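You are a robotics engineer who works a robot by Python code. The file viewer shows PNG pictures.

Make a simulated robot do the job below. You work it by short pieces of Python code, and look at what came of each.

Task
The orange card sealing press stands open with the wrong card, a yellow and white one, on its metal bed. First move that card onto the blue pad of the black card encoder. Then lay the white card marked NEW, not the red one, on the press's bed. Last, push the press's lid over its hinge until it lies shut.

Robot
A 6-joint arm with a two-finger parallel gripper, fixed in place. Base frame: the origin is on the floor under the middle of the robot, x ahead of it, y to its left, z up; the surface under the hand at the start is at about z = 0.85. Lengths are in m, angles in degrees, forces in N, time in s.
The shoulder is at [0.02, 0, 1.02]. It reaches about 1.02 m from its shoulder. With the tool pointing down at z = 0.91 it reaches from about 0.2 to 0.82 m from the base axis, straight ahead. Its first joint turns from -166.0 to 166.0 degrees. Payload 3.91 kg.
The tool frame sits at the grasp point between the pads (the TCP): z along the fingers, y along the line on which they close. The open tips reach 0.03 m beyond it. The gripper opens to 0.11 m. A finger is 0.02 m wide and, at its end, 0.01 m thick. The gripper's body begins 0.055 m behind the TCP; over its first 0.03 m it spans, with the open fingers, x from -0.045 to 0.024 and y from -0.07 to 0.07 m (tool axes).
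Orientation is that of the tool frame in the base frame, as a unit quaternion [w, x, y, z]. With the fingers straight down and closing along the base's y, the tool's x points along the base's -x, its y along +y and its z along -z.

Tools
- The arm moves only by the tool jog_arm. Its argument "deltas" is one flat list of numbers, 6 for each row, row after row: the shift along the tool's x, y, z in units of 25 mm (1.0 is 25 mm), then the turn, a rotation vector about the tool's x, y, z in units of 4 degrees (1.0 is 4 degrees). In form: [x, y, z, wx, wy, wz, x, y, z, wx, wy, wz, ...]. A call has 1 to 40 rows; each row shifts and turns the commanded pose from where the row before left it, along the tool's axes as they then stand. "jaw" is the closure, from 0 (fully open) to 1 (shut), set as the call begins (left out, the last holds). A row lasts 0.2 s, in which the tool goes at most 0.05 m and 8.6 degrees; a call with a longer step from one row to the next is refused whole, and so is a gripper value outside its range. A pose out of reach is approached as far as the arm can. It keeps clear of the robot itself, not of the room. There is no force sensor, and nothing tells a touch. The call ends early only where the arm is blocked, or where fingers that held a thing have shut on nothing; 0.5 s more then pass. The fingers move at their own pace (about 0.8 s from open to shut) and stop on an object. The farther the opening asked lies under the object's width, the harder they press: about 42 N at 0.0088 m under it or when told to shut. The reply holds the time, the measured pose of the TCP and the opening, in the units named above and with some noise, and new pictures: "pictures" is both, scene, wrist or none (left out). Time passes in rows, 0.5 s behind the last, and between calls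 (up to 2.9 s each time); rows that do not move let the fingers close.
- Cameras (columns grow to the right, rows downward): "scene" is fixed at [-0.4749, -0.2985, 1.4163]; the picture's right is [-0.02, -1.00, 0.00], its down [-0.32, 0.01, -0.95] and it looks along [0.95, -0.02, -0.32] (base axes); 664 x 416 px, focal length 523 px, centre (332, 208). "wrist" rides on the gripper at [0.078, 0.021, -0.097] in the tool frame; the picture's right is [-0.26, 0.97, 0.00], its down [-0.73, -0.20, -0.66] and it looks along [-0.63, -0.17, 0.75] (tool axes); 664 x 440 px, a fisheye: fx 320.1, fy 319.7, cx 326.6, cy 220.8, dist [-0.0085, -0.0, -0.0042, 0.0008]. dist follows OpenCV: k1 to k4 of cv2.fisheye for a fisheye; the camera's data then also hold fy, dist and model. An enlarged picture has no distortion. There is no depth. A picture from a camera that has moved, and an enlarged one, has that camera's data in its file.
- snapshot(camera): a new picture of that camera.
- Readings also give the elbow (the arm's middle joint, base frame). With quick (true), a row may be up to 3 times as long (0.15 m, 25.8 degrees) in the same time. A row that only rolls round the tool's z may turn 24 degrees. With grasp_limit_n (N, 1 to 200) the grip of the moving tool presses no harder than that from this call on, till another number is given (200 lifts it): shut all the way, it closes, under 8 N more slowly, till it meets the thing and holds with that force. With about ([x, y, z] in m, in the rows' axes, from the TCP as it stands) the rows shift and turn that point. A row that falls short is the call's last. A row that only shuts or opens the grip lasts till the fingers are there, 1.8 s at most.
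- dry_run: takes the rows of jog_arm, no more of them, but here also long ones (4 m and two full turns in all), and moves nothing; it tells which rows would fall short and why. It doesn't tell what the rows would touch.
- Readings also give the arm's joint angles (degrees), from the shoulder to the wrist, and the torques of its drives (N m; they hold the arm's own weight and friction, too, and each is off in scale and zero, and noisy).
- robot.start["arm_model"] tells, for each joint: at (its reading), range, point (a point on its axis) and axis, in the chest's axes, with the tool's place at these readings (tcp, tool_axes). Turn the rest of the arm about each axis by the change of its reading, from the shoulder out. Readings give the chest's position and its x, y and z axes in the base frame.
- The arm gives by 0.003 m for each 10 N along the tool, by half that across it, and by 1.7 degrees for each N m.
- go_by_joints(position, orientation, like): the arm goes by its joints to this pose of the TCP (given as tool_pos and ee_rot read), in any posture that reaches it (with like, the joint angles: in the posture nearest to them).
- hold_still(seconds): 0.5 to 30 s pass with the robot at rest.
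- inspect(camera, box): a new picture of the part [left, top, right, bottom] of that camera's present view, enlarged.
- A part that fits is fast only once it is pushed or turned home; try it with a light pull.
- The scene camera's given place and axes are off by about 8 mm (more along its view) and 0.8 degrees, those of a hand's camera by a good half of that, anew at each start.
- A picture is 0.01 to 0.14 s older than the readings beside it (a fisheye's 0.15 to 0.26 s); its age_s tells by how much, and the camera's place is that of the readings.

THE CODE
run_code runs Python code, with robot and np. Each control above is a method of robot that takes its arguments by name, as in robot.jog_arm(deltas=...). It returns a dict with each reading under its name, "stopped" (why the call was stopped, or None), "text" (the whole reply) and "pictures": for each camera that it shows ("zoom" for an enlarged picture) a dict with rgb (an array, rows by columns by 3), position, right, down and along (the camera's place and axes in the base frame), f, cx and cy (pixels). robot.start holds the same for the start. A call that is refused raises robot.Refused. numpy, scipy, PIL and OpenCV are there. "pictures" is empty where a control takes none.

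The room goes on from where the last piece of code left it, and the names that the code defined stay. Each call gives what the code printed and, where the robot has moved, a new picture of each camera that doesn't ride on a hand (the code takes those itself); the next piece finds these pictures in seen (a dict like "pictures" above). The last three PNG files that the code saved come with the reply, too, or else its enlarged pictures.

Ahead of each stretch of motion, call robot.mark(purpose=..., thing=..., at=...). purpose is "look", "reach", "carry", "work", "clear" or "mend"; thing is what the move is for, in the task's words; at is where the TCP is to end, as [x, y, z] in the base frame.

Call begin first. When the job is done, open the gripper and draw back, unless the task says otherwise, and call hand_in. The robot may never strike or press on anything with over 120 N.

Request:
begin()

```text
The code runs in /workdir/runs/start0.
time: 0.0
tool_pos: [0.33, -0.1644, 1.3147]
ee_rot: [0.001, 0.001, 1.0, 0.0]
width: 0.11
joint angles: [28.1, -1.7, 0.0, 75.9, 0.1, 105.7, -28.1]
joint torques: [-0.68, -8.47, -0.27, -10.57, -0.01, -0.04, -0.07]
elbow: [-0.0155, 0.0189, 1.4404]
chest position: [0.0, -0.001, 1.0198]
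chest axes: [[1.0, -0.0002, 0.0], [0.0002, 1.0, 0.0], [0.0, 0.0, 1.0]]
at 0 s; pictures: scene
```

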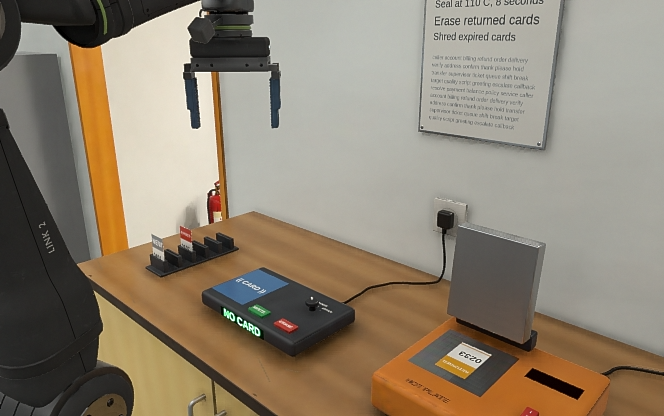

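```python
print(robot.start.keys())
for k,v in robot.start.items():
    if k!='pictures': print(k,v)
print({k:{kk:vv for kk,vv in v.items() if kk!='rgb'} for k,v in robot.start['pictures'].items()})
from PIL import Image
r=robot.snapshot(camera='wrist')
w0=r['pictures']['wrist']
print({kk:vv for kk,vv in w0.items() if kk!='rgb'})
Image.fromarray(w0['rgb']).resize((1328,880),Image.LANCZOS).save('w0.png')
z1=robot.inspect(camera='scene',box=[360,210,630,416])['pictures']['zoom']
Image.fromarray(z1['rgb']).save('z1.png')
z2=robot.inspect(camera='scene',box=[135,210,255,290])['pictures']['zoom']
Image.fromarray(z2['rgb']).save('z2.png')
print({kk:vv for kk,vv in z2.items() if kk!='rgb'},z2['rgb'].shape)
```

```text
dict_keys(['stopped', 'text', 'time', 'tool_pos', 'ee_rot', 'width', 'joint angles', 'joint torques', 'elbow', 'chest position', 'chest axes', 'pictures', 'arm_model'])
stopped None
text time: 0.0
tool_pos: [0.33, -0.1644, 1.3147]
ee_rot: [0.001, 0.001, 1.0, 0.0]
width: 0.11
joint angles: [28.1, -1.7, 0.0, 75.9, 0.1, 105.7, -28.1]
joint torques: [-0.68, -8.47, -0.27, -10.57, -0.01, -0.04, -0.07]
elbow: [-0.0155, 0.0189, 1.4404]
chest position: [0.0, -0.001, 1.0198]
chest axes: [[1.0, -0.0002, 0.0], [0.0002, 1.0, 0.0], [0.0, 0.0, 1.0]]
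time 0.0
tool_pos [0.33, -0.1644, 1.3147]
ee_rot [0.001, 0.001, 1.0, 0.0]
width 0.11
joint angles [28.1, -1.7, 0.0, 75.9, 0.1, 105.7, -28.1]
joint torques [-0.68, -8.47, -0.27, -10.57, -0.01, -0.04, -0.07]
elbow [-0.0155, 0.0189, 1.4404]
chest position [0.0, -0.001, 1.0198]
chest axes [[1.0, -0.0002, 0.0], [0.0002, 1.0, 0.0], [0.0, 0.0, 1.0]]
arm_model {'at': [28.14, -1.71, 0.0, 75.87, 0.11, 105.74, -28.09], 'range': [[-164.0, 164.0], [-84.0, 118.0], [0.0, 0.0], [2.0, 152.0], [-164.0, 164.0], [-115.0, 115.0], [-172.0, 172.0]], 'point': [[0.02, 0.0, -0.17], [0.02, 0.0, 0.0], [0.0167, 0.0018, 0.1259], [-0.0175, 0.0201, 0.4189], [0.0983, -0.0419, 0.425], [0.329, -0.1653, 0.4993], [0.3292, -0.1652, 0.4293]], 'axis': [[0.0, 0.0, -1.0], [0.4716, 0.8818, 0.0], [0.0, 0.0, 0.0], [0.4716, 0.8818, 0.0], [0.8483, -0.4537, 0.273], [0.4712, 0.882, 0.0018], [0.0024, 0.0007, -1.0]], 'slides': [False, False, False, False, False, False, False], 'tcp': [0.3295, -0.1651, 0.2943], 'tool_axes': [[-1.0, 0.0004, -0.0024], [0.0004, 1.0, 0.0007], [0.0024, 0.0007, -1.0]]}
{'scene': {'position': array([-0.4749, -0.2985,  1.4163]), 'right': array([-0.0193, -0.9998,  0.    ]), 'down': array([-0.3237,  0.0062, -0.9461]), 'along': array([ 0.946 , -0.0183, -0.3238]), 'f': 522.6, 'cx': 332.0, 'cy': 208.0, 'age_s': 0.036}, 'wrist': {'position': array([ 0.2509, -0.1439,  1.4096]), 'right': array([0.2593, 0.9658, 0.0015]), 'down': array([ 0.7278, -0.1965,  0.6571]), 'along': array([ 0.6349, -0.1693, -0.7538]), 'f': 320.1, 'cx': 326.6, 'cy': 220.8, 'fy': 319.7, 'dist': array([-0.0085, -0.    , -0.0042,  0.0008]), 'model': 'fisheye', 'age_s': 0.235}}
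{'position': array([ 0.2509, -0.1439,  1.4096]), 'right': array([0.2593, 0.9658, 0.0015]), 'down': array([ 0.7278, -0.1965,  0.6571]), 'along': array([ 0.6349, -0.1693, -0.7538]), 'f': 320.1, 'cx': 326.6, 'cy': 220.8, 'fy': 319.7, 'dist': array([-0.0085, -0.    , -0.0042,  0.0008]), 'model': 'fisheye', 'age_s': 0.235}
{'position': array([-0.4749, -0.2985,  1.4163]), 'right': array([-0.0193, -0.9998,  0.    ]), 'down': array([-0.3237,  0.0062, -0.9461]), 'along': array([ 0.946 , -0.0183, -0.3238]), 'f': 2717.6, 'cx': 1044.4, 'cy': -10.4, 'age_s': 0.036} (416, 664, 3)
at 0 s; pictures: w0.png, z1.png, z2.png
```

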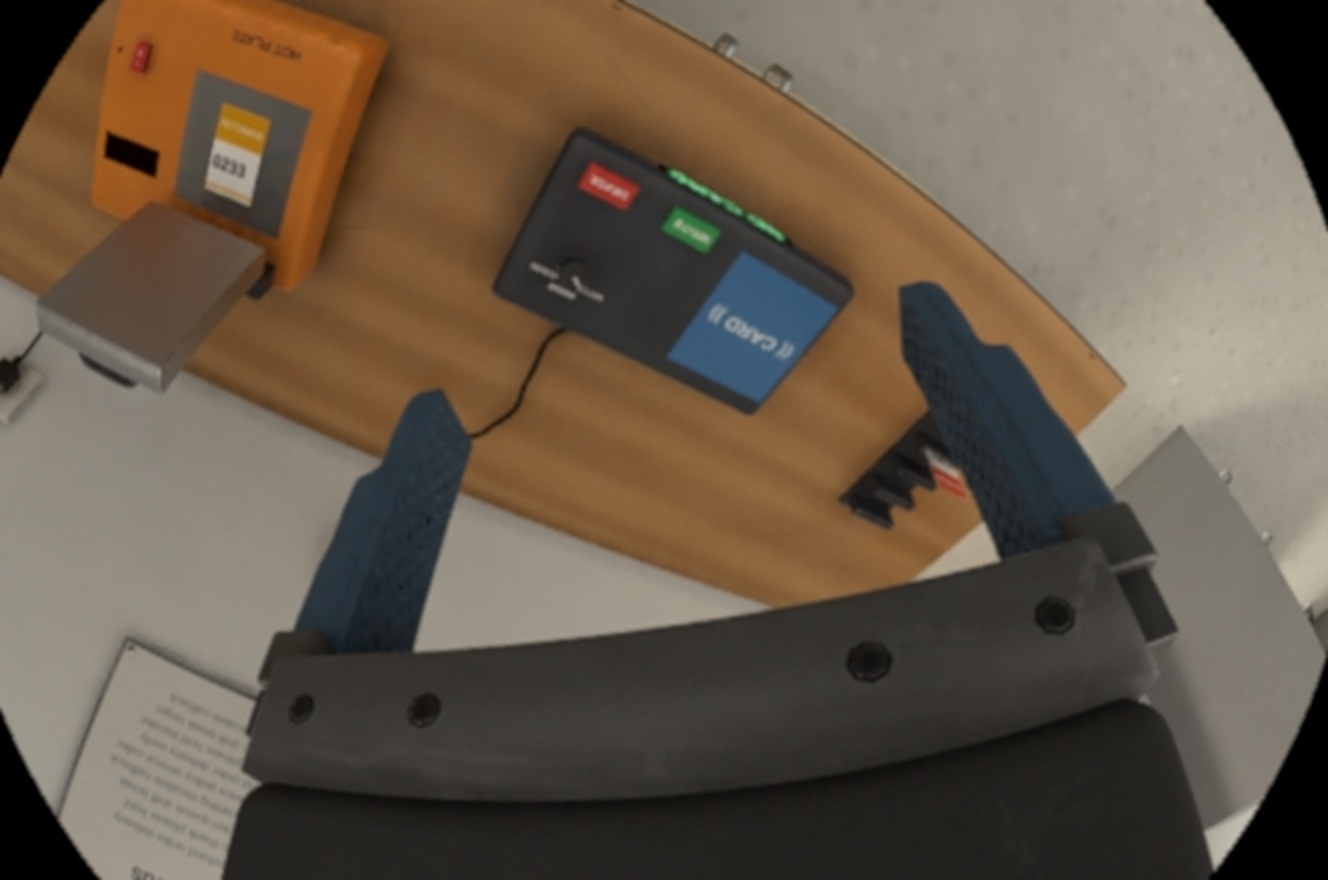

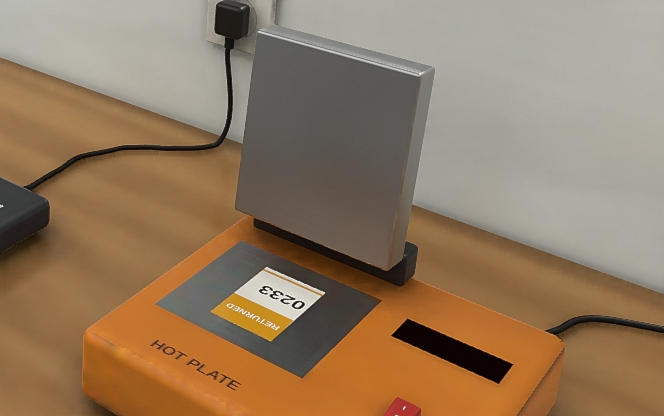

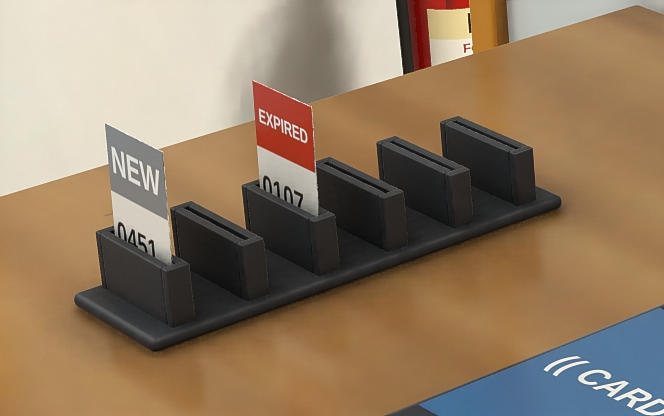

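```python
z3=robot.inspect(camera='scene',box=[405,325,525,400])['pictures']['zoom']
Image.fromarray(z3['rgb']).resize((1328,832),Image.LANCZOS).save('z3.png')
z4=robot.inspect(camera='scene',box=[195,260,365,366])['pictures']['zoom']
Image.fromarray(z4['rgb']).resize((1328,832),Image.LANCZOS).save('z4.png')
z5=robot.inspect(camera='wrist',box=[50,20,200,130])['pictures']['zoom']
print(z5['rgb'].shape,{kk:vv for kk,vv in z5.items() if kk!='rgb'})
Image.fromarray(z5['rgb']).resize((z5['rgb'].shape[1]*2,z5['rgb'].shape[0]*2),Image.LANCZOS).save('z5.png')
```

```text
(664, 664, 3) {'position': array([ 0.2509, -0.1439,  1.4096]), 'right': array([0.2593, 0.9658, 0.0015]), 'down': array([ 0.7278, -0.1965,  0.6571]), 'along': array([ 0.6349, -0.1693, -0.7538]), 'f': 603.4, 'cx': 924.0, 'cy': 761.0, 'age_s': 0.235}
at 0 s; pictures: z3.png, z4.png, z5.png
```

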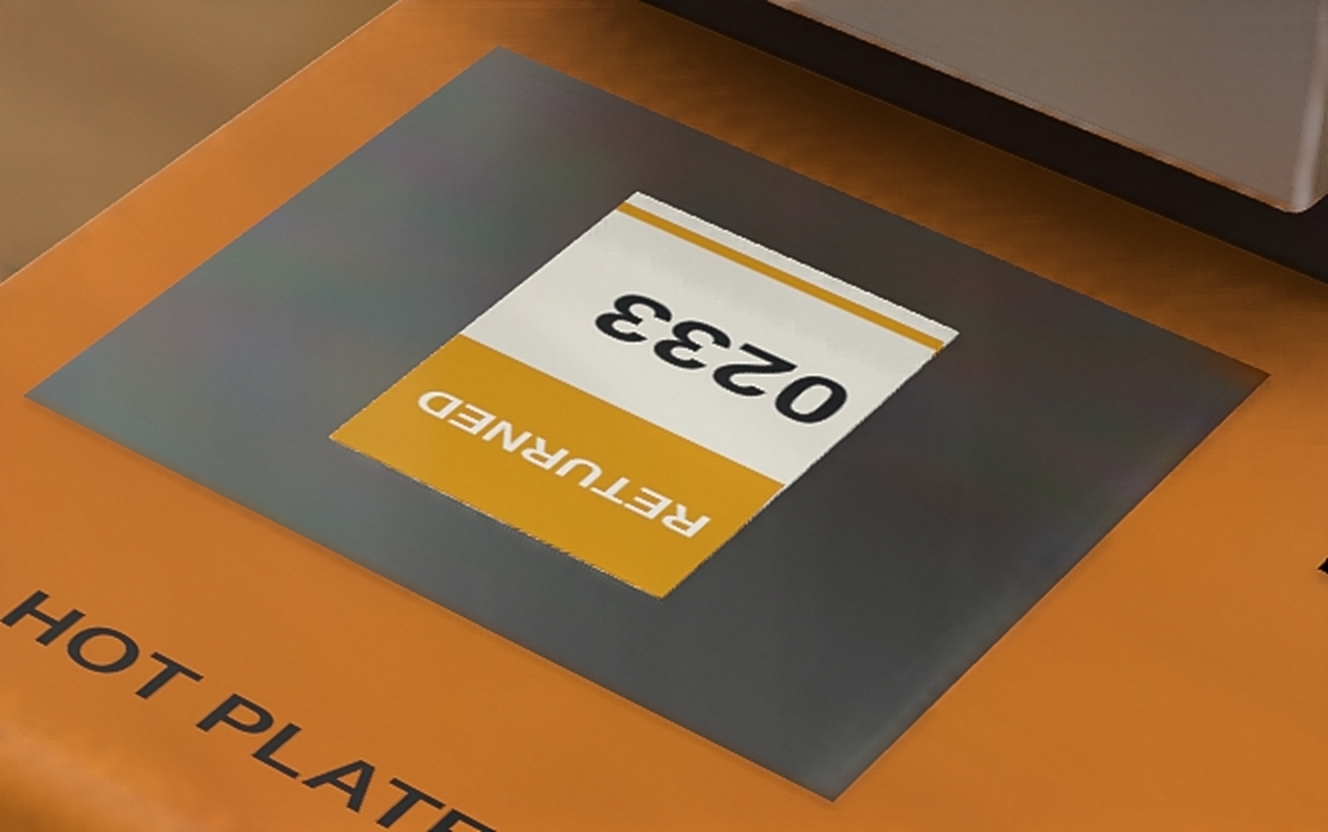

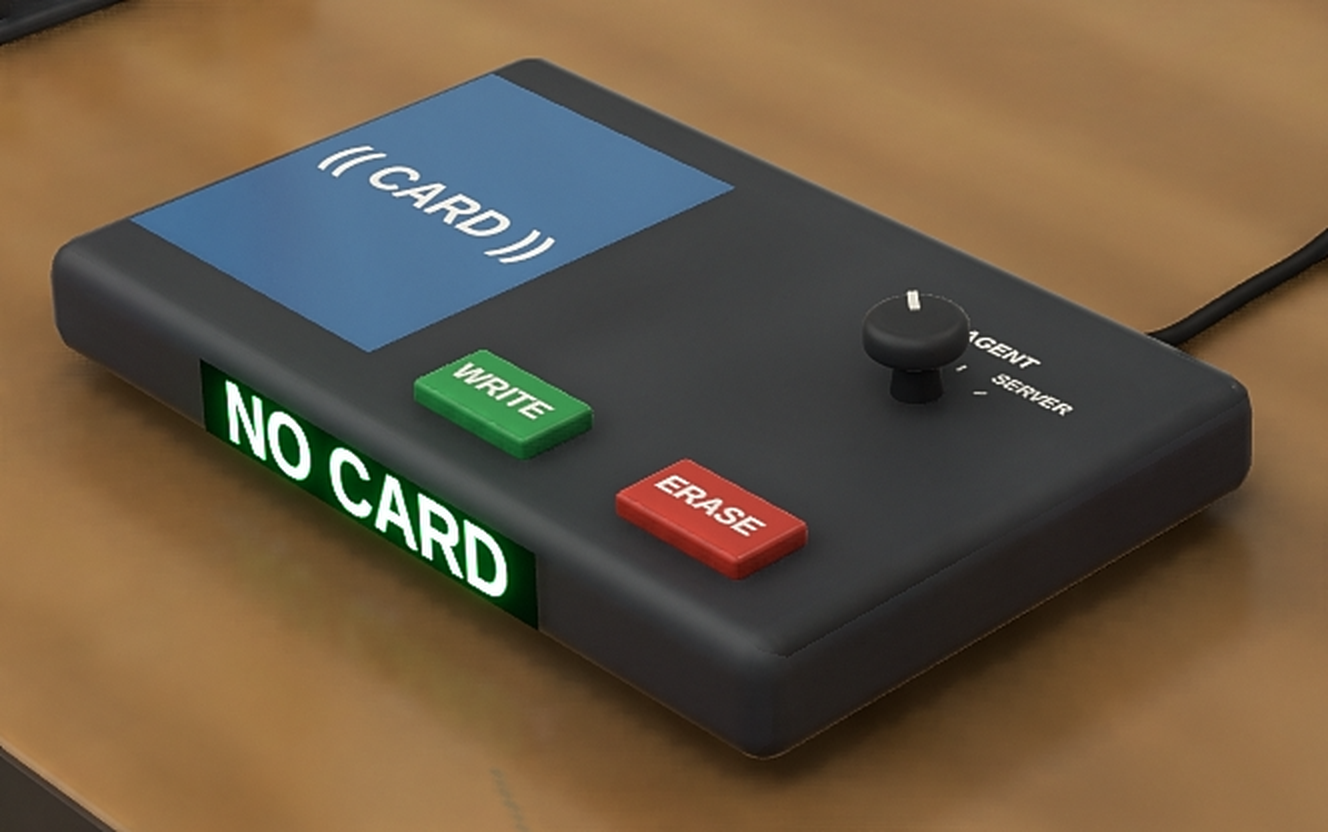

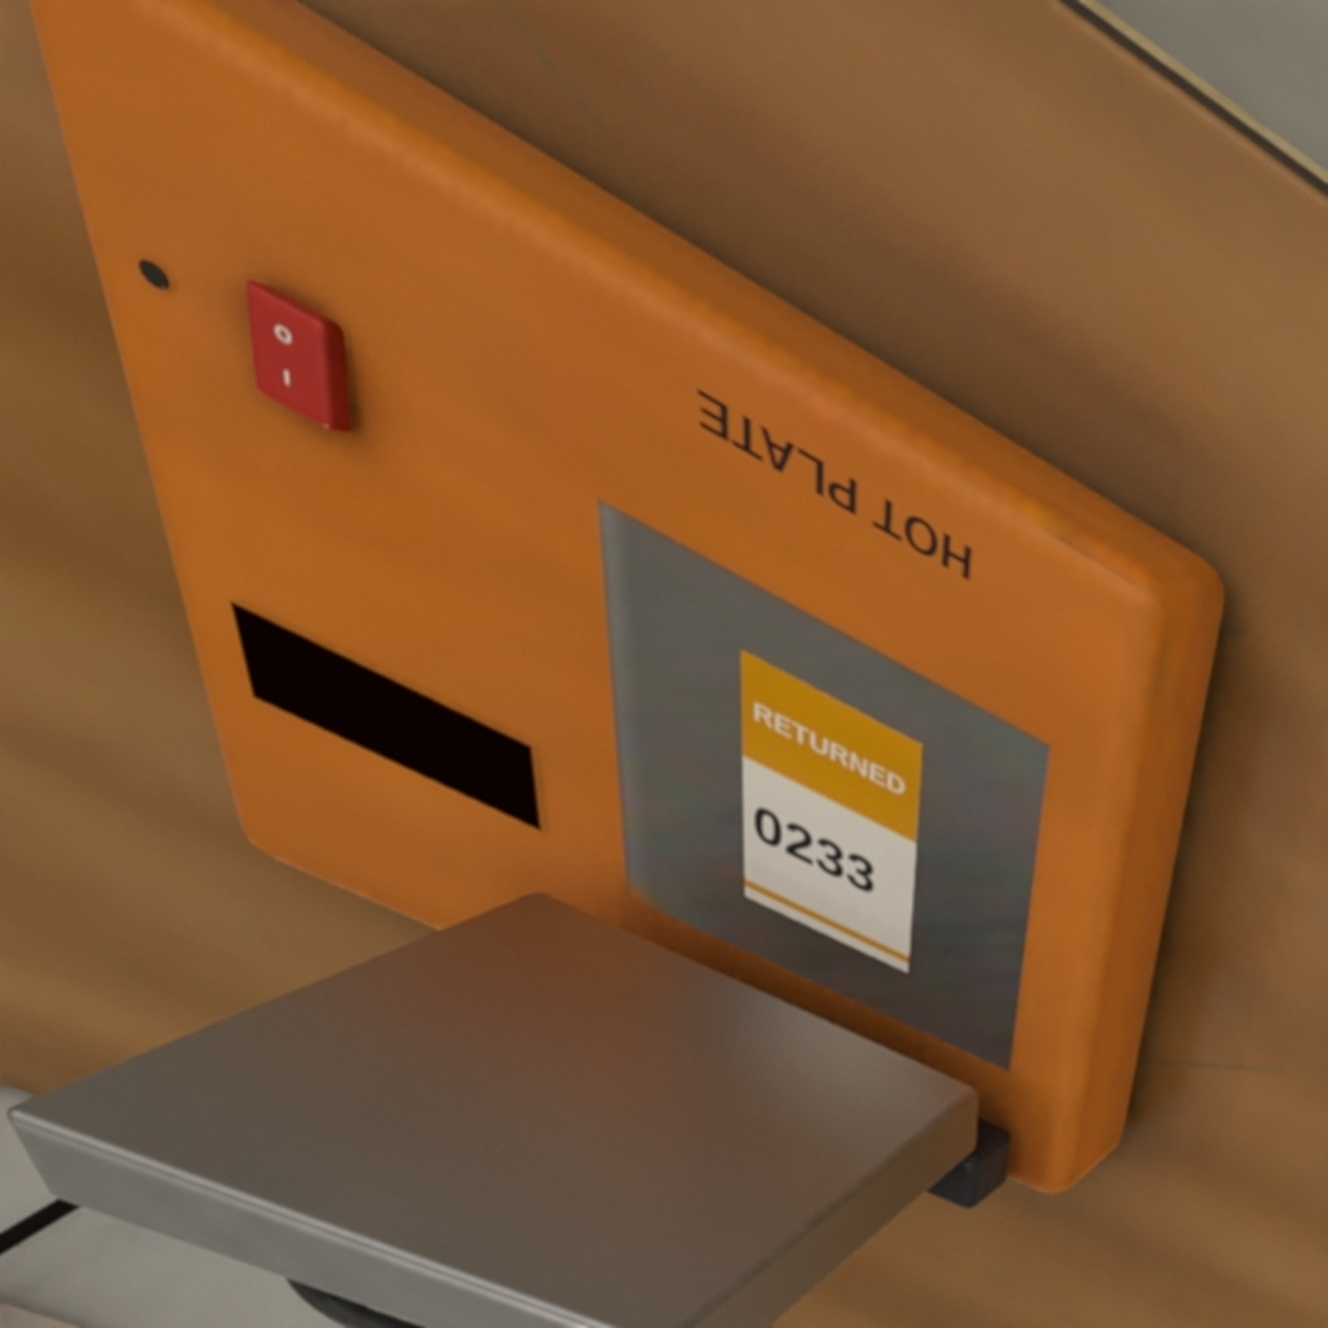

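```python
import cv2
from scipy.spatial.transform import Rotation as Rot
from scipy.optimize import least_squares
np.set_printoptions(precision=4,suppress=True,linewidth=160)
def ray(c,u,v,s=1):
    u=(u+0.5)/s-0.5 if False else u/s; v=v/s
    if c.get('model')=='fisheye':
        K=np.array([[c['f'],0,c['cx']],[0,c['fy'],c['cy']],[0,0,1]])
        xd=(u-c['cx'])/c['f']; yd=(v-c['cy'])/c['fy']; td=np.hypot(xd,yd); t=td
        k=c['dist']
        for _ in range(20): t=td/(1+k[0]*t**2+k[1]*t**4+k[2]*t**6+k[3]*t**8)
        d=np.array([xd/td*np.sin(t),yd/td*np.sin(t),np.cos(t)])
    else:
        d=np.array([(u-c['cx'])/c['f'],(v-c['cy'])/c['f'],1])
    D=d[0]*np.array(c['right'])+d[1]*np.array(c['down'])+d[2]*np.array(c['along'])
    return np.array(c['position']),D/np.linalg.norm(D)
def proj(c,P,s=1):
    d=np.array(P)-c['position']; x,y,z=d@c['right'],d@c['down'],d@c['along']
    if c.get('model')=='fisheye':
        r=np.hypot(x,y); t=np.arctan2(r,z); k=c['dist']; td=t*(1+k[0]*t**2+k[1]*t**4+k[2]*t**6+k[3]*t**8)
        return np.array([c['cx']+c['f']*td*x/r,c['cy']+c['fy']*td*y/r])*s
    return np.array([c['cx']+c['f']*x/z,c['cy']+c['f']*y/z])*s
def tri(rs):
    A=np.zeros((3,3));b=np.zeros(3)
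    for o,d in rs:
        M=np.eye(3)-np.outer(d,d);A+=M;b+=M@o
    P=np.linalg.solve(A,b)
    return P,[np.linalg.norm(np.cross(P-o,d)) for o,d in rs]
def onz(r,z):
    o,d=r; return o+d*(z-o[2])/d[2]
S={'bBL':(499,46),'bBR':(1270,375),'bFR':(834,801),'bFL':(25,396),'cBL':(637,191),'cBR':(959,333),'cFR':(661,598),'cFL':(330,436)}
W={'bBL':(1010,1071),'bBR':(629,893),'bFR':(599,498),'bFL':(1049,745),'cBL':(908,972),'cBR':(745,895),'cFR':(741,650),'cFL':(922,744)}
P0={}
for k in S:
    P,e=tri([ray(z3,*S[k],2),ray(z5,*W[k],2)]);P0[k]=P;print(k,P,np.array(e))
S4={'pBL':(493,74),'pBR':(735,186),'pFR':(369,351),'pFL':(131,218)}
W4={'pBL':(760,403),'pBR':(668,356),'pFR':(745,252),'pFL':(837,308)}
for k in S4:
    P,e=tri([ray(z4,*S4[k],2),ray(w0,*W4[k],2)]);P0[k]=P;print(k,P,np.array(e))
for a in 'bcp':
    print(a,[round(np.linalg.norm(P0[a+i]-P0[a+j]),4) for i,j in [('BL','BR'),('FL','FR'),('BL','FL'),('BR','FR')]])
z6=robot.inspect(camera='wrist',box=[240,50,440,220])['pictures']['zoom']
Image.fromarray(z6['rgb']).resize((z6['rgb'].shape[1]*2,z6['rgb'].shape[0]*2),Image.LANCZOS).save('z6.png')
z7=robot.inspect(camera='wrist',box=[0,85,150,220])['pictures']['zoom']
Image.fromarray(z7['rgb']).resize((z7['rgb'].shape[1]*2,z7['rgb'].shape[0]*2),Image.LANCZOS).save('z7.png')
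z8=robot.inspect(camera='scene',box=[140,0,340,140])['pictures']['zoom']
Image.fromarray(z8['rgb']).resize((z8['rgb'].shape[1]*2,z8['rgb'].shape[0]*2),Image.LANCZOS).save('z8.png')
```

```text
bBL [ 0.3427 -0.5286  0.9051] [0.0015 0.0015]
bBR [ 0.2479 -0.6201  0.9069] [0.0008 0.0008]
bFR [ 0.1547 -0.5278  0.9066] [0. 0.]
bFL [ 0.2485 -0.4357  0.9049] [0.0005 0.0005]
cBL [ 0.299  -0.5397  0.9061] [0.0012 0.0012]
cBR [ 0.2598 -0.5779  0.9068] [0.0012 0.0012]
cFR [ 0.1981 -0.5167  0.9065] [0.0006 0.0006]
cFL [ 0.2366 -0.4782  0.9059] [0.0005 0.0005]
pBL [ 0.6897 -0.1401  0.8606] [0.0001 0.0001]
pBR [ 0.6011 -0.2214  0.8662] [0.0002 0.0002]
pFR [ 0.5073 -0.1258  0.8652] [0.002 0.002]
pFL [ 0.5879 -0.0461  0.8643] [0.0016 0.0016]
b [np.float64(0.1318), np.float64(0.1315), np.float64(0.1323), np.float64(0.1311)]
c [np.float64(0.0548), np.float64(0.0544), np.float64(0.0875), np.float64(0.0869)]
p [np.float64(0.1203), np.float64(0.1134), np.float64(0.1387), np.float64(0.1339)]
at 0 s; pictures: z6.png, z7.png, z8.png
```

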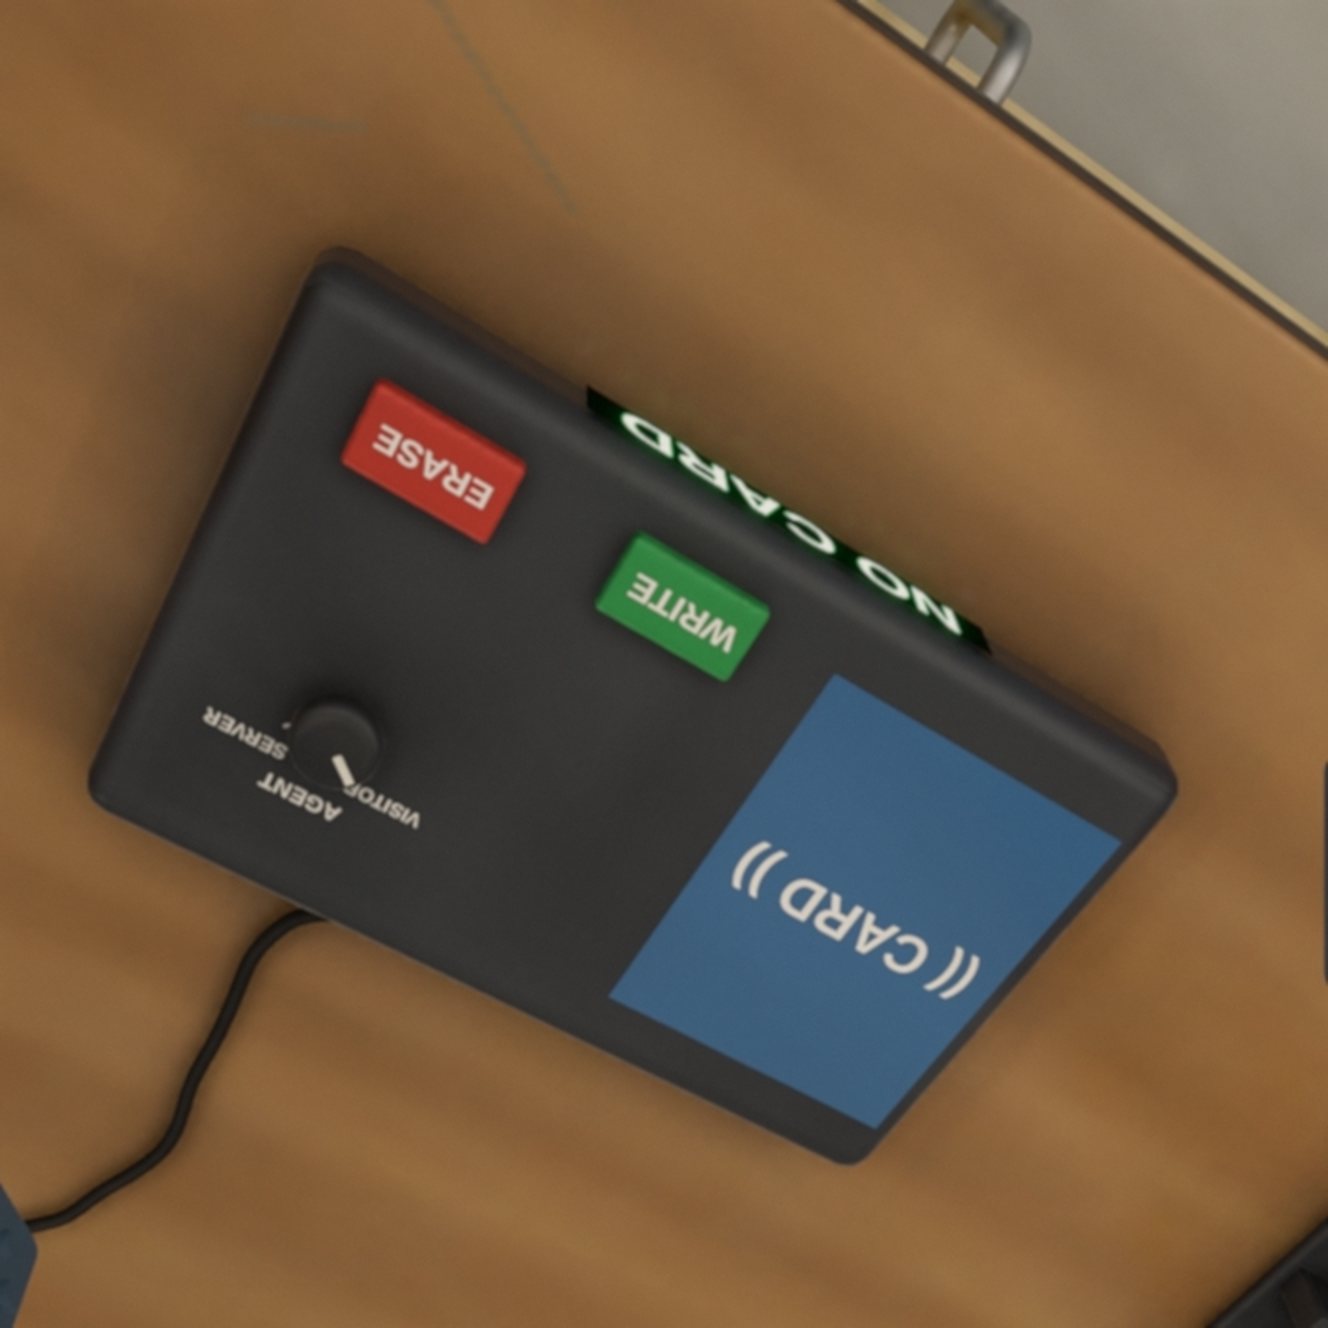

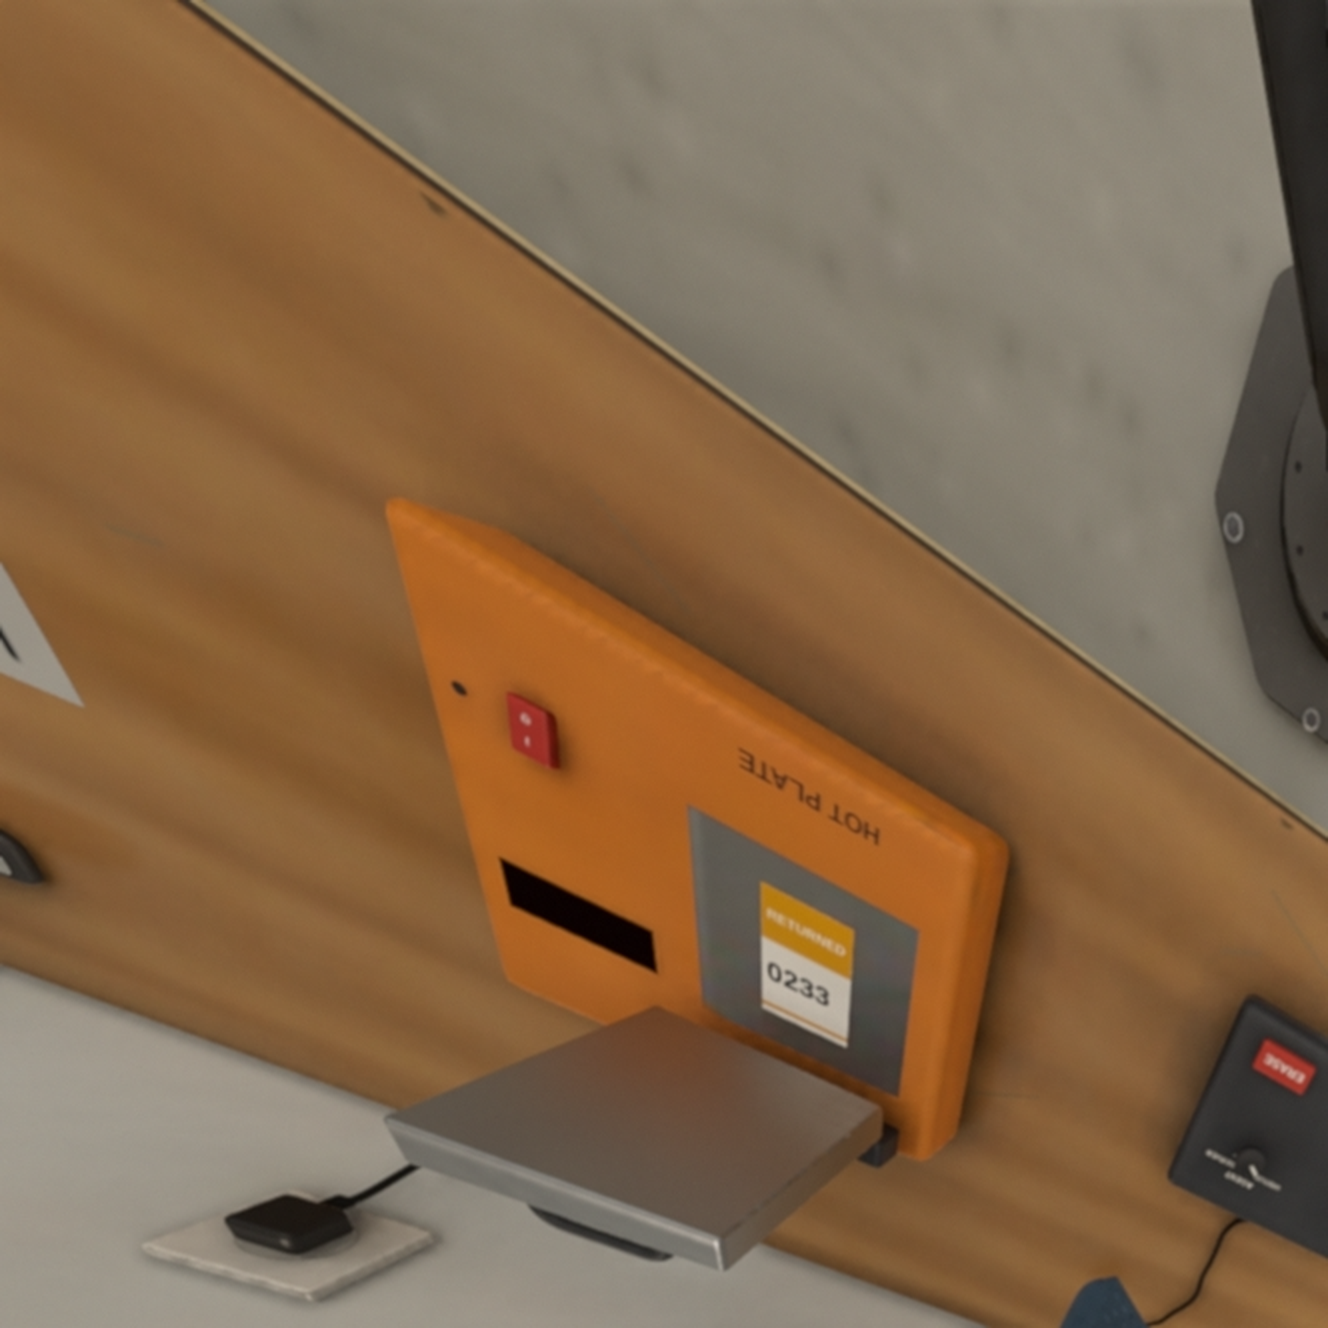

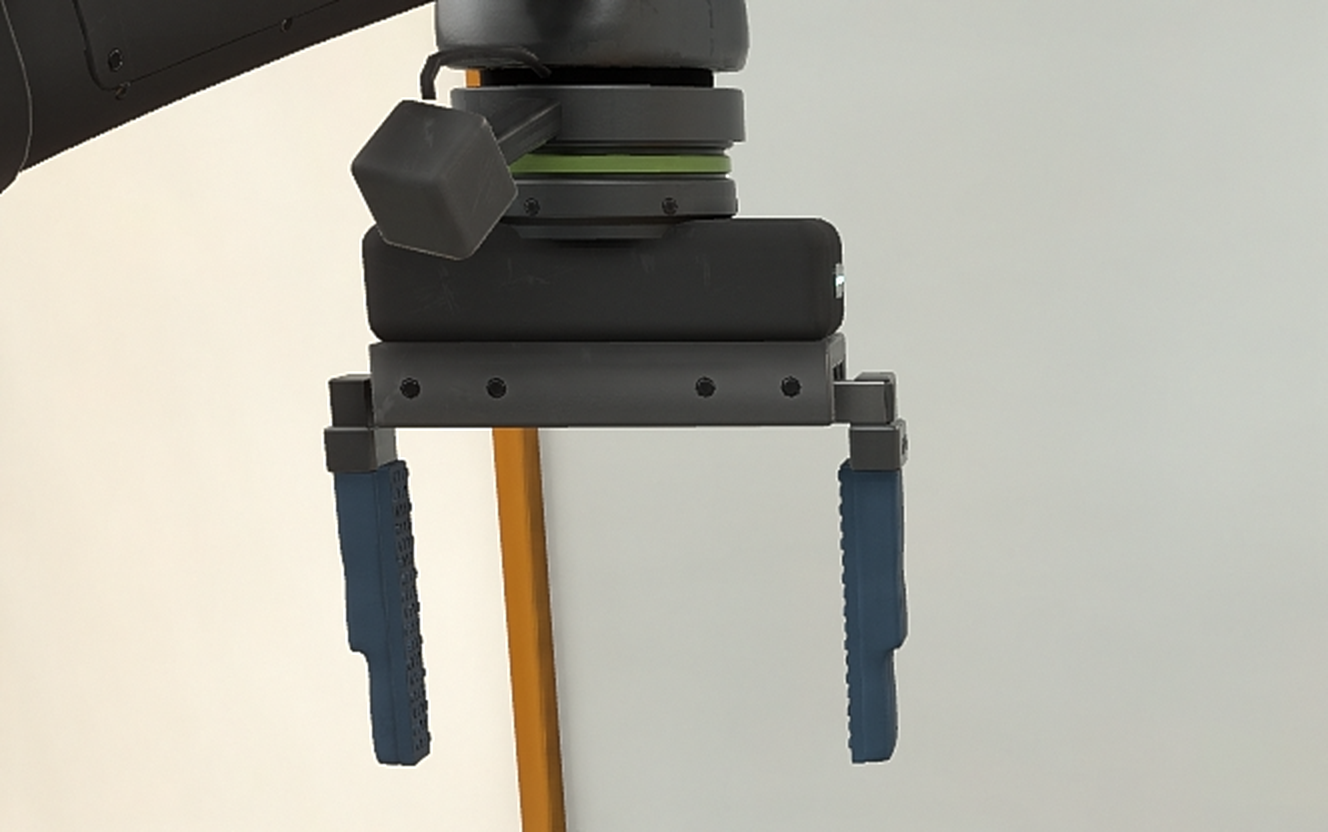

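```python
for i in range(3):
    r=robot.snapshot(camera='wrist'); print(r['text'], r.keys(), r['pictures']['wrist']['position'])
from scipy.ndimage import map_coordinates, gaussian_filter
def refine_quad(img,cs,w=4,frac=(0.12,0.88),sig=0.8):
    im=gaussian_filter(img.astype(float),(sig,sig,0)); cs=np.array(cs,float)
    for it in range(2):
        L=[]
        for i in range(4):
            a,b=cs[i],cs[(i+1)%4]; t=(b-a)/np.linalg.norm(b-a); n=np.array([-t[1],t[0]])
            pts=[]
            ss=np.arange(-w,w+.01,0.25)
            for f in np.linspace(*frac,40):
                p=a+(b-a)*f; q=p[None]+ss[:,None]*n[None]
                pr=np.stack([map_coordinates(im[...,c],[q[:,1]-.5,q[:,0]-.5],order=1,mode='nearest') for c in range(3)],1)
                g=np.linalg.norm(np.gradient(pr,axis=0),axis=1); g=np.maximum(g-0.5*g.max(),0)
                if g.sum()>0: pts.append(p+n*(g*ss).sum()/g.sum())
            pts=np.array(pts,np.float32)
            vx,vy,x0,y0=cv2.fitLine(pts,cv2.DIST_HUBER,0.3,0.01,0.01).ravel()
            L.append(np.cross([x0,y0,1],[x0+vx*100,y0+vy*100,1]))
        new=[]
        for i in range(4):
            x=np.cross(L[i-1],L[i]); new.append(x[:2]/x[2])
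        cs=np.array(new)
    return cs
OBS=[]  # (kind, cam, name, u, v, sigma)
def addquad(kind,c,pre,cs,sg=0.5,**kw):
    q=refine_quad(c['rgb'],cs,**kw)
    for n,p in zip(['BL','BR','FR','FL'],q): OBS.append((kind,c,pre+n,p[0],p[1],sg))
    print(pre,(q-np.array(cs)).round(1).tolist()); return q
N4=['BL','BR','FR','FL']
addquad('s',z3,'b',np.array([S['b'+n] for n in N4])/2,1.0);addquad('s',z3,'c',np.array([S['c'+n] for n in N4])/2,1.0)
addquad('w',z5,'b',np.array([W['b'+n] for n in N4])/2,1.0);addquad('w',z5,'c',np.array([W['c'+n] for n in N4])/2,1.0)
addquad('s',z4,'p',np.array([S4['p'+n] for n in N4])/2,1.0,w=2.5)
addquad('w',z6,'p',np.array([(876,1128),(609,996),(836,674),(1121,842)])/2,1.0)
z9=robot.inspect(camera='scene',box=[425,210,575,360])['pictures']['zoom']
def show(c,n,s=2): Image.fromarray(c['rgb']).resize((c['rgb'].shape[1]*s,c['rgb'].shape[0]*s),Image.LANCZOS).save(n)
show(z9,'z9.png')
z10=robot.inspect(camera='wrist',box=[400,190,500,280])['pictures']['zoom'];show(z10,'z10.png')
show(z2,'z2.png')
```

```text
taken dict_keys(['stopped', 'text', 'taken', 'pictures']) [ 0.2509 -0.1439  1.4096]
taken dict_keys(['stopped', 'text', 'taken', 'pictures']) [ 0.2509 -0.1439  1.4096]
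taken dict_keys(['stopped', 'text', 'taken', 'pictures']) [ 0.2509 -0.1439  1.4096]
b [[-0.3, -0.3], [0.5, -0.3], [-0.6, 0.8], [-1.0, -0.1]]
c [[0.1, 0.1], [0.9, -0.2], [-0.1, 0.9], [-0.7, 0.4]]
b [[-0.3, 0.3], [-0.6, 1.8], [-0.8, -0.0], [0.5, 0.1]]
c [[0.3, 1.0], [-0.3, 0.6], [-0.1, -0.6], [0.4, 0.5]]
p [[-1.3, -0.7], [0.5, 0.9], [-0.3, 0.8], [-1.9, 0.1]]
p [[-0.1, 0.6], [-0.5, 0.3], [-0.6, -0.4], [0.9, 0.2]]
at 0 s; pictures: z9.png, z10.png, z2.png
```

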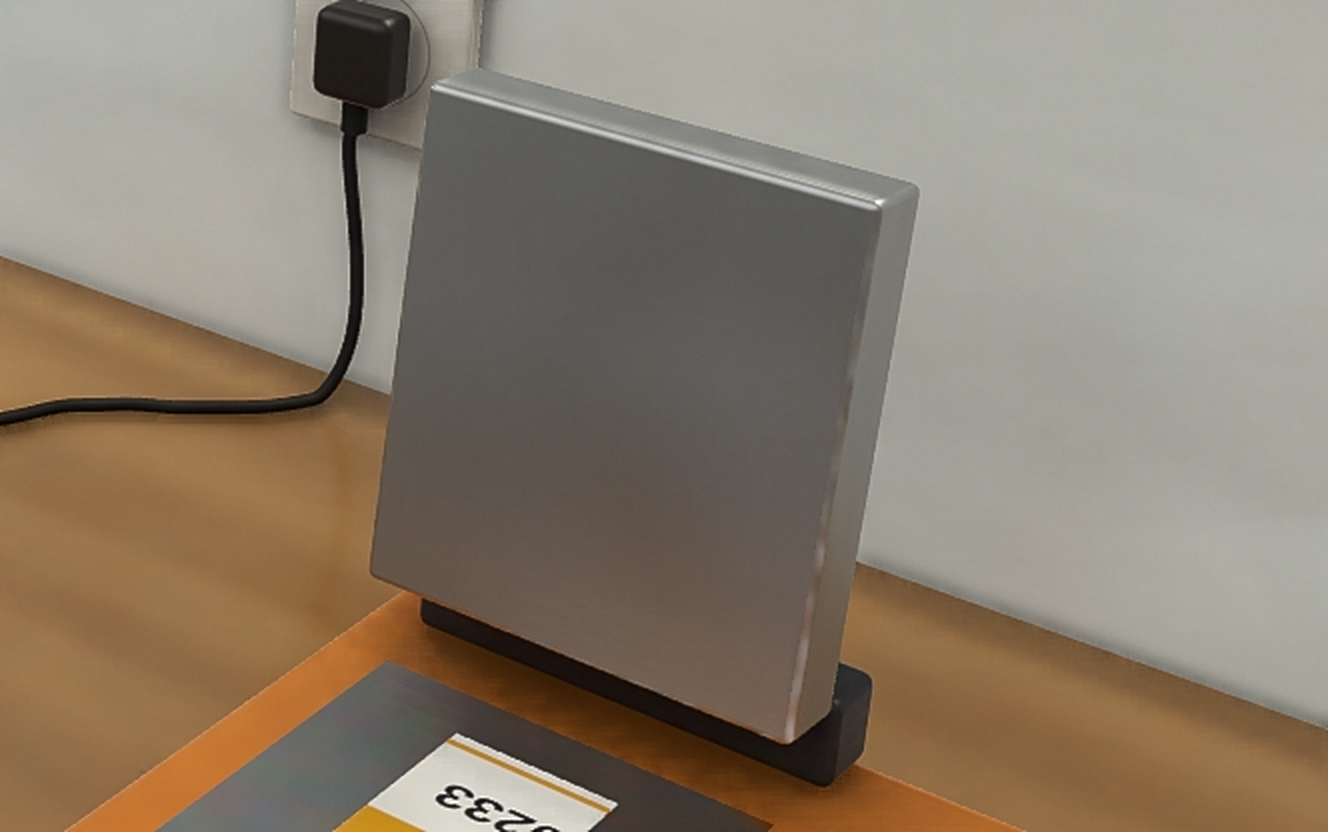

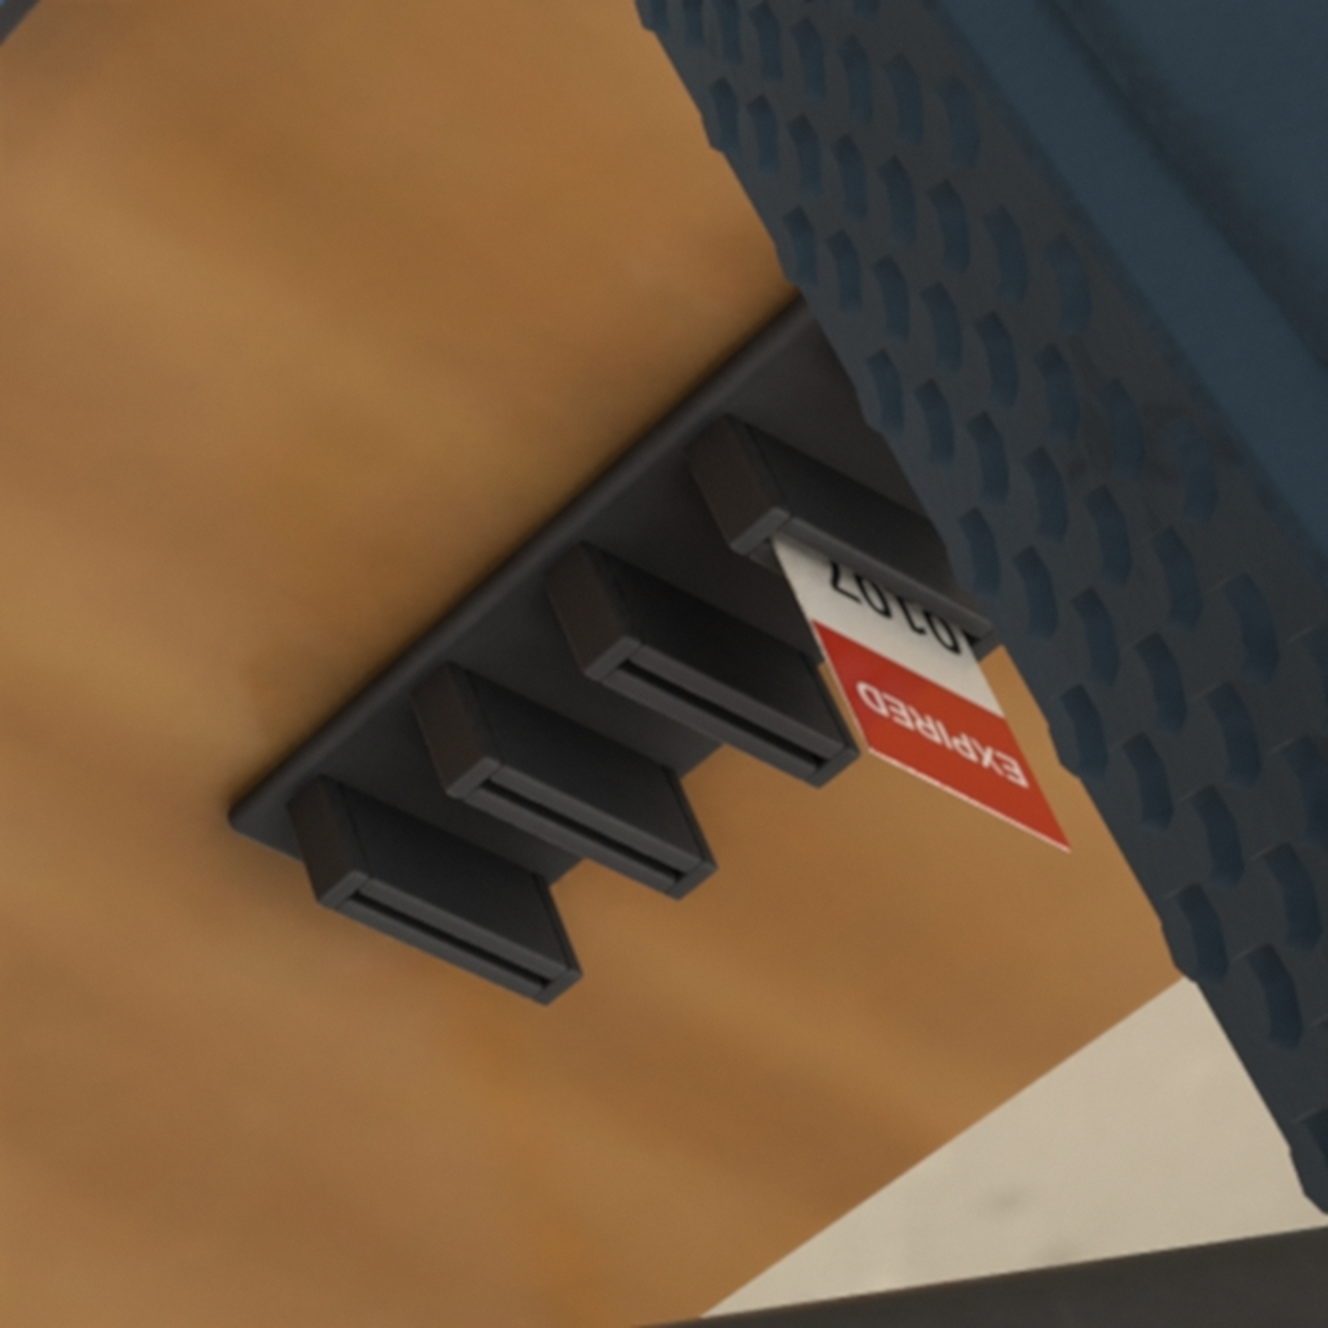

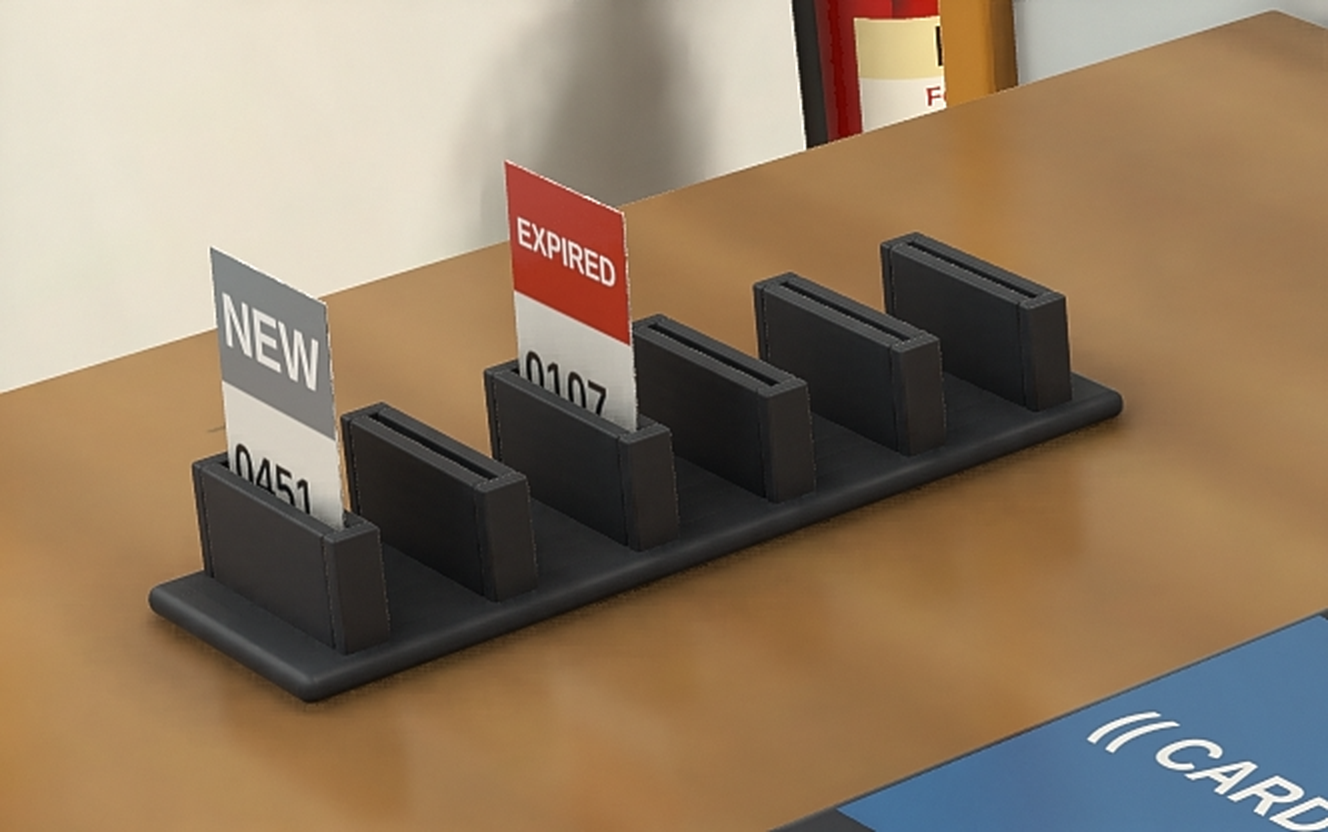

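```python
def add(kind,c,d,sg=1.0,s=2):
    for n,(u,v) in d.items(): OBS.append((kind,c,n,u/s,v/s,sg))
add('s',z2,{'eTL':(505,160),'eTR':(625,212),'eML':(514,290),'eMR':(630,346),'rFL':(881,243),'rBL':(917,232),'rBR':(1066,294),'rFR':(1030,307)},1.2)
add('w',z10,{'eTL':(1071,852),'eTR':(869,751),'eML':(1005,718),'eMR':(812,620),'rFL':(582,974),'rBL':(547,1005),'rBR':(325,907),'rFR':(357,871)},1.5)
add('s',z9,{'lTFL':(432,86),'lTBL':(478,67),'lTFR':(878,208),'lTBR':(920,186),'lBFL':(370,574),'lBFR':(788,744)},2)
add('w',z7,{'lTFL':(720,1243),'lTBL':(724,1271),'lTFR':(386,1119),'lTBR':(408,1160),'lBFL':(882,1108),'lBFR':(657,1007)},2)
add('s',z8,{'g1':(409,387),'g2':(496,387),'g3':(705,386),'g4':(790,386)},1)
add('w',w0,{'g1':(1054,615),'g2':(869,661),'g3':(424,709),'g4':(301,708)},1)
def corr(c,x):
    M=np.array([c['right'],c['down'],c['along']]).T
    M2=M@Rot.from_rotvec(x[3:6]).as_matrix()
    d=dict(c); d['position']=c['position']+M@x[:3]; d['right'],d['down'],d['along']=M2.T
    return d
def q2R(q): return Rot.from_quat([q[1],q[2],q[3],q[0]]).as_matrix()
tp0=np.array(robot.start['tool_pos']);R0=q2R(robot.start['ee_rot'])
EXTRA=[]
def BA(verbose=True):
    names=sorted({o[2] for o in OBS}); names=[n for n in names if sum(o[2]==n for o in OBS)>1]
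    obs=[o for o in OBS if o[2] in names]
    views=sorted({tuple(o[1]['position']) for o in obs if o[0]=='w'})
    X0=np.array([tri([ray(o[1],o[3],o[4]) for o in obs if o[2]==n])[0] for n in names])
    nv=len(views)
    def cam(x,o):
        if o[0]=='s': return corr(o[1],x[:6])
        i=views.index(tuple(o[1]['position'])); return corr(o[1],x[6:12]+x[12+6*i:18+6*i])
    def f(x):
        P=dict(zip(names,x[12+6*nv:].reshape(-1,3))); r=[]; cc={}
        for o in obs:
            if id(o[1]) not in cc: cc[id(o[1])]=cam(x,o)
            r+=list((proj(cc[id(o[1])],P[o[2]])-[o[3],o[4]])/o[5])
        r+=list(x[:3]/[.006,.006,.01])+list(x[3:6]/np.radians(.6))+list(x[6:9]/.004)+list(x[9:12]/np.radians(.4))
        for i in range(nv): r+=list(x[12+6*i:15+6*i]/.0007)+list(x[15+6*i:18+6*i]/np.radians(.12))
        for a in 'bcpr':
            zs=np.array([P[a+n][2] for n in N4]); r+=list((zs-zs.mean())/.0002)
        r+=[(P['eTL'][2]-P['eTR'][2])/.0003]
        g=np.array([R0.T@(P['g%d'%i]-tp0) for i in (1,2,3,4)])
        r+=[(g[0,1]+g[3,1])/2/.001,(g[1,1]+g[2,1])/2/.001]+list((g[:,0]-g[:,0].mean())/.0003)+list((g[:,2]-g[:,2].mean())/.0003)
        for e in EXTRA: r+=list(e(P))
        return np.array(r)
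    s=least_squares(f,np.r_[np.zeros(12+6*nv),X0.ravel()],loss='soft_l1',x_scale=0.001)
    x=s.x; P=dict(zip(names,x[12+6*nv:].reshape(-1,3)))
    sd=np.sqrt(np.diag(np.linalg.inv(s.jac.T@s.jac)))
    if verbose:
        print('scene',x[:3],np.degrees(x[3:6]),'wrist',x[6:9],np.degrees(x[9:12]),'rms',np.sqrt(np.mean(s.fun**2)))
        print('sd wrist',sd[6:9],np.degrees(sd[9:12]))
        for i,n in enumerate(names): print(n,P[n],sd[12+6*nv+3*i:15+6*nv+3*i])
        for a in 'bcp':
            print(a,[float(round(np.linalg.norm(P[a+i]-P[a+j]),4)) for i,j in [('BL','BR'),('FL','FR'),('BL','FL'),('BR','FR')]],np.mean([P[a+n] for n in N4],0),np.degrees(np.arctan2(*(P[a+'BL']+P[a+'BR']-P[a+'FL']-P[a+'FR'])[1::-1])))
    return x[:6],x[6:12],P
xs,xw,P=BA()
```

```text
scene [-0.0011 -0.0052 -0.0049] [0.1847 0.0243 0.2149] wrist [-0.0016 -0.0009  0.0019] [ 0.3237 -0.0505 -0.2678] rms 0.2178572186325735
sd wrist [0.0016 0.0039 0.0043] [0.2369 0.232  0.2357]
bBL [ 0.3395 -0.5254  0.9135] [0.0057 0.006  0.0089]
bBR [ 0.2471 -0.6184  0.9135] [0.0052 0.0074 0.0089]
bFL [ 0.2465 -0.4331  0.9135] [0.0049 0.0045 0.0089]
bFR [ 0.154  -0.5261  0.9135] [0.0048 0.0059 0.0089]
cBL [ 0.297  -0.5371  0.9137] [0.0053 0.0061 0.0089]
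cBR [ 0.2583 -0.5758  0.9137] [0.0051 0.0067 0.0089]
cFL [ 0.2351 -0.4759  0.9137] [0.0049 0.0051 0.0089]
cFR [ 0.1966 -0.5144  0.9137] [0.0048 0.0057 0.0089]
eML [0.8246 0.0811 0.9018] [0.0132 0.0049 0.0097]
eMR [0.7871 0.0428 0.9014] [0.0124 0.0043 0.0097]
eTL [0.8262 0.0803 0.937 ] [0.0131 0.0049 0.0092]
eTR [0.7875 0.0411 0.937 ] [0.0124 0.0043 0.0092]
g1 [ 0.3108 -0.1178  1.3766] [0.0049 0.0011 0.0041]
g2 [ 0.3108 -0.1389  1.3766] [0.0049 0.0008 0.0041]
g3 [ 0.3107 -0.1899  1.3766] [0.0048 0.0009 0.0041]
g4 [ 0.3106 -0.2107  1.3766] [0.0048 0.0011 0.0041]
lBFL [ 0.3365 -0.5169  0.9472] [0.0061 0.006  0.0087]
lBFR [ 0.2389 -0.6158  0.9467] [0.0054 0.0074 0.0086]
lTBL [ 0.365  -0.5463  1.1092] [0.006  0.0064 0.0065]
lTBR [ 0.2672 -0.6449  1.1085] [0.0053 0.0078 0.0064]
lTFL [ 0.3473 -0.5277  1.1102] [0.0058 0.0061 0.0064]
lTFR [ 0.2485 -0.6254  1.1102] [0.0051 0.0075 0.0064]
pBL [ 0.6647 -0.1418  0.8833] [0.0098 0.0024 0.0095]
pBR [ 0.5857 -0.2213  0.8833] [0.0086 0.0023 0.0095]
pFL [ 0.5711 -0.0491  0.8833] [0.0085 0.0027 0.0095]
pFR [ 0.4922 -0.1285  0.8833] [0.0073 0.0019 0.0095]
rBL [ 0.9191 -0.003   0.8799] [0.0149 0.0042 0.0101]
rBR [ 0.8728 -0.0505  0.8799] [0.0141 0.0036 0.0101]
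rFL [0.9104 0.005  0.8799] [0.0148 0.0042 0.0101]
rFR [ 0.863  -0.0428  0.8799] [0.0139 0.0036 0.0101]
b [0.1311, 0.1312, 0.131, 0.1312] [ 0.2468 -0.5257  0.9135] -44.78014112058184
c [0.0547, 0.0544, 0.087, 0.087] [ 0.2468 -0.5258  0.9137] -44.76313127348665
p [0.1121, 0.112, 0.1317, 0.1317] [ 0.5784 -0.1352  0.8833] -44.748377980603706
at 0 s; pictures: none, as the robot has not moved
```

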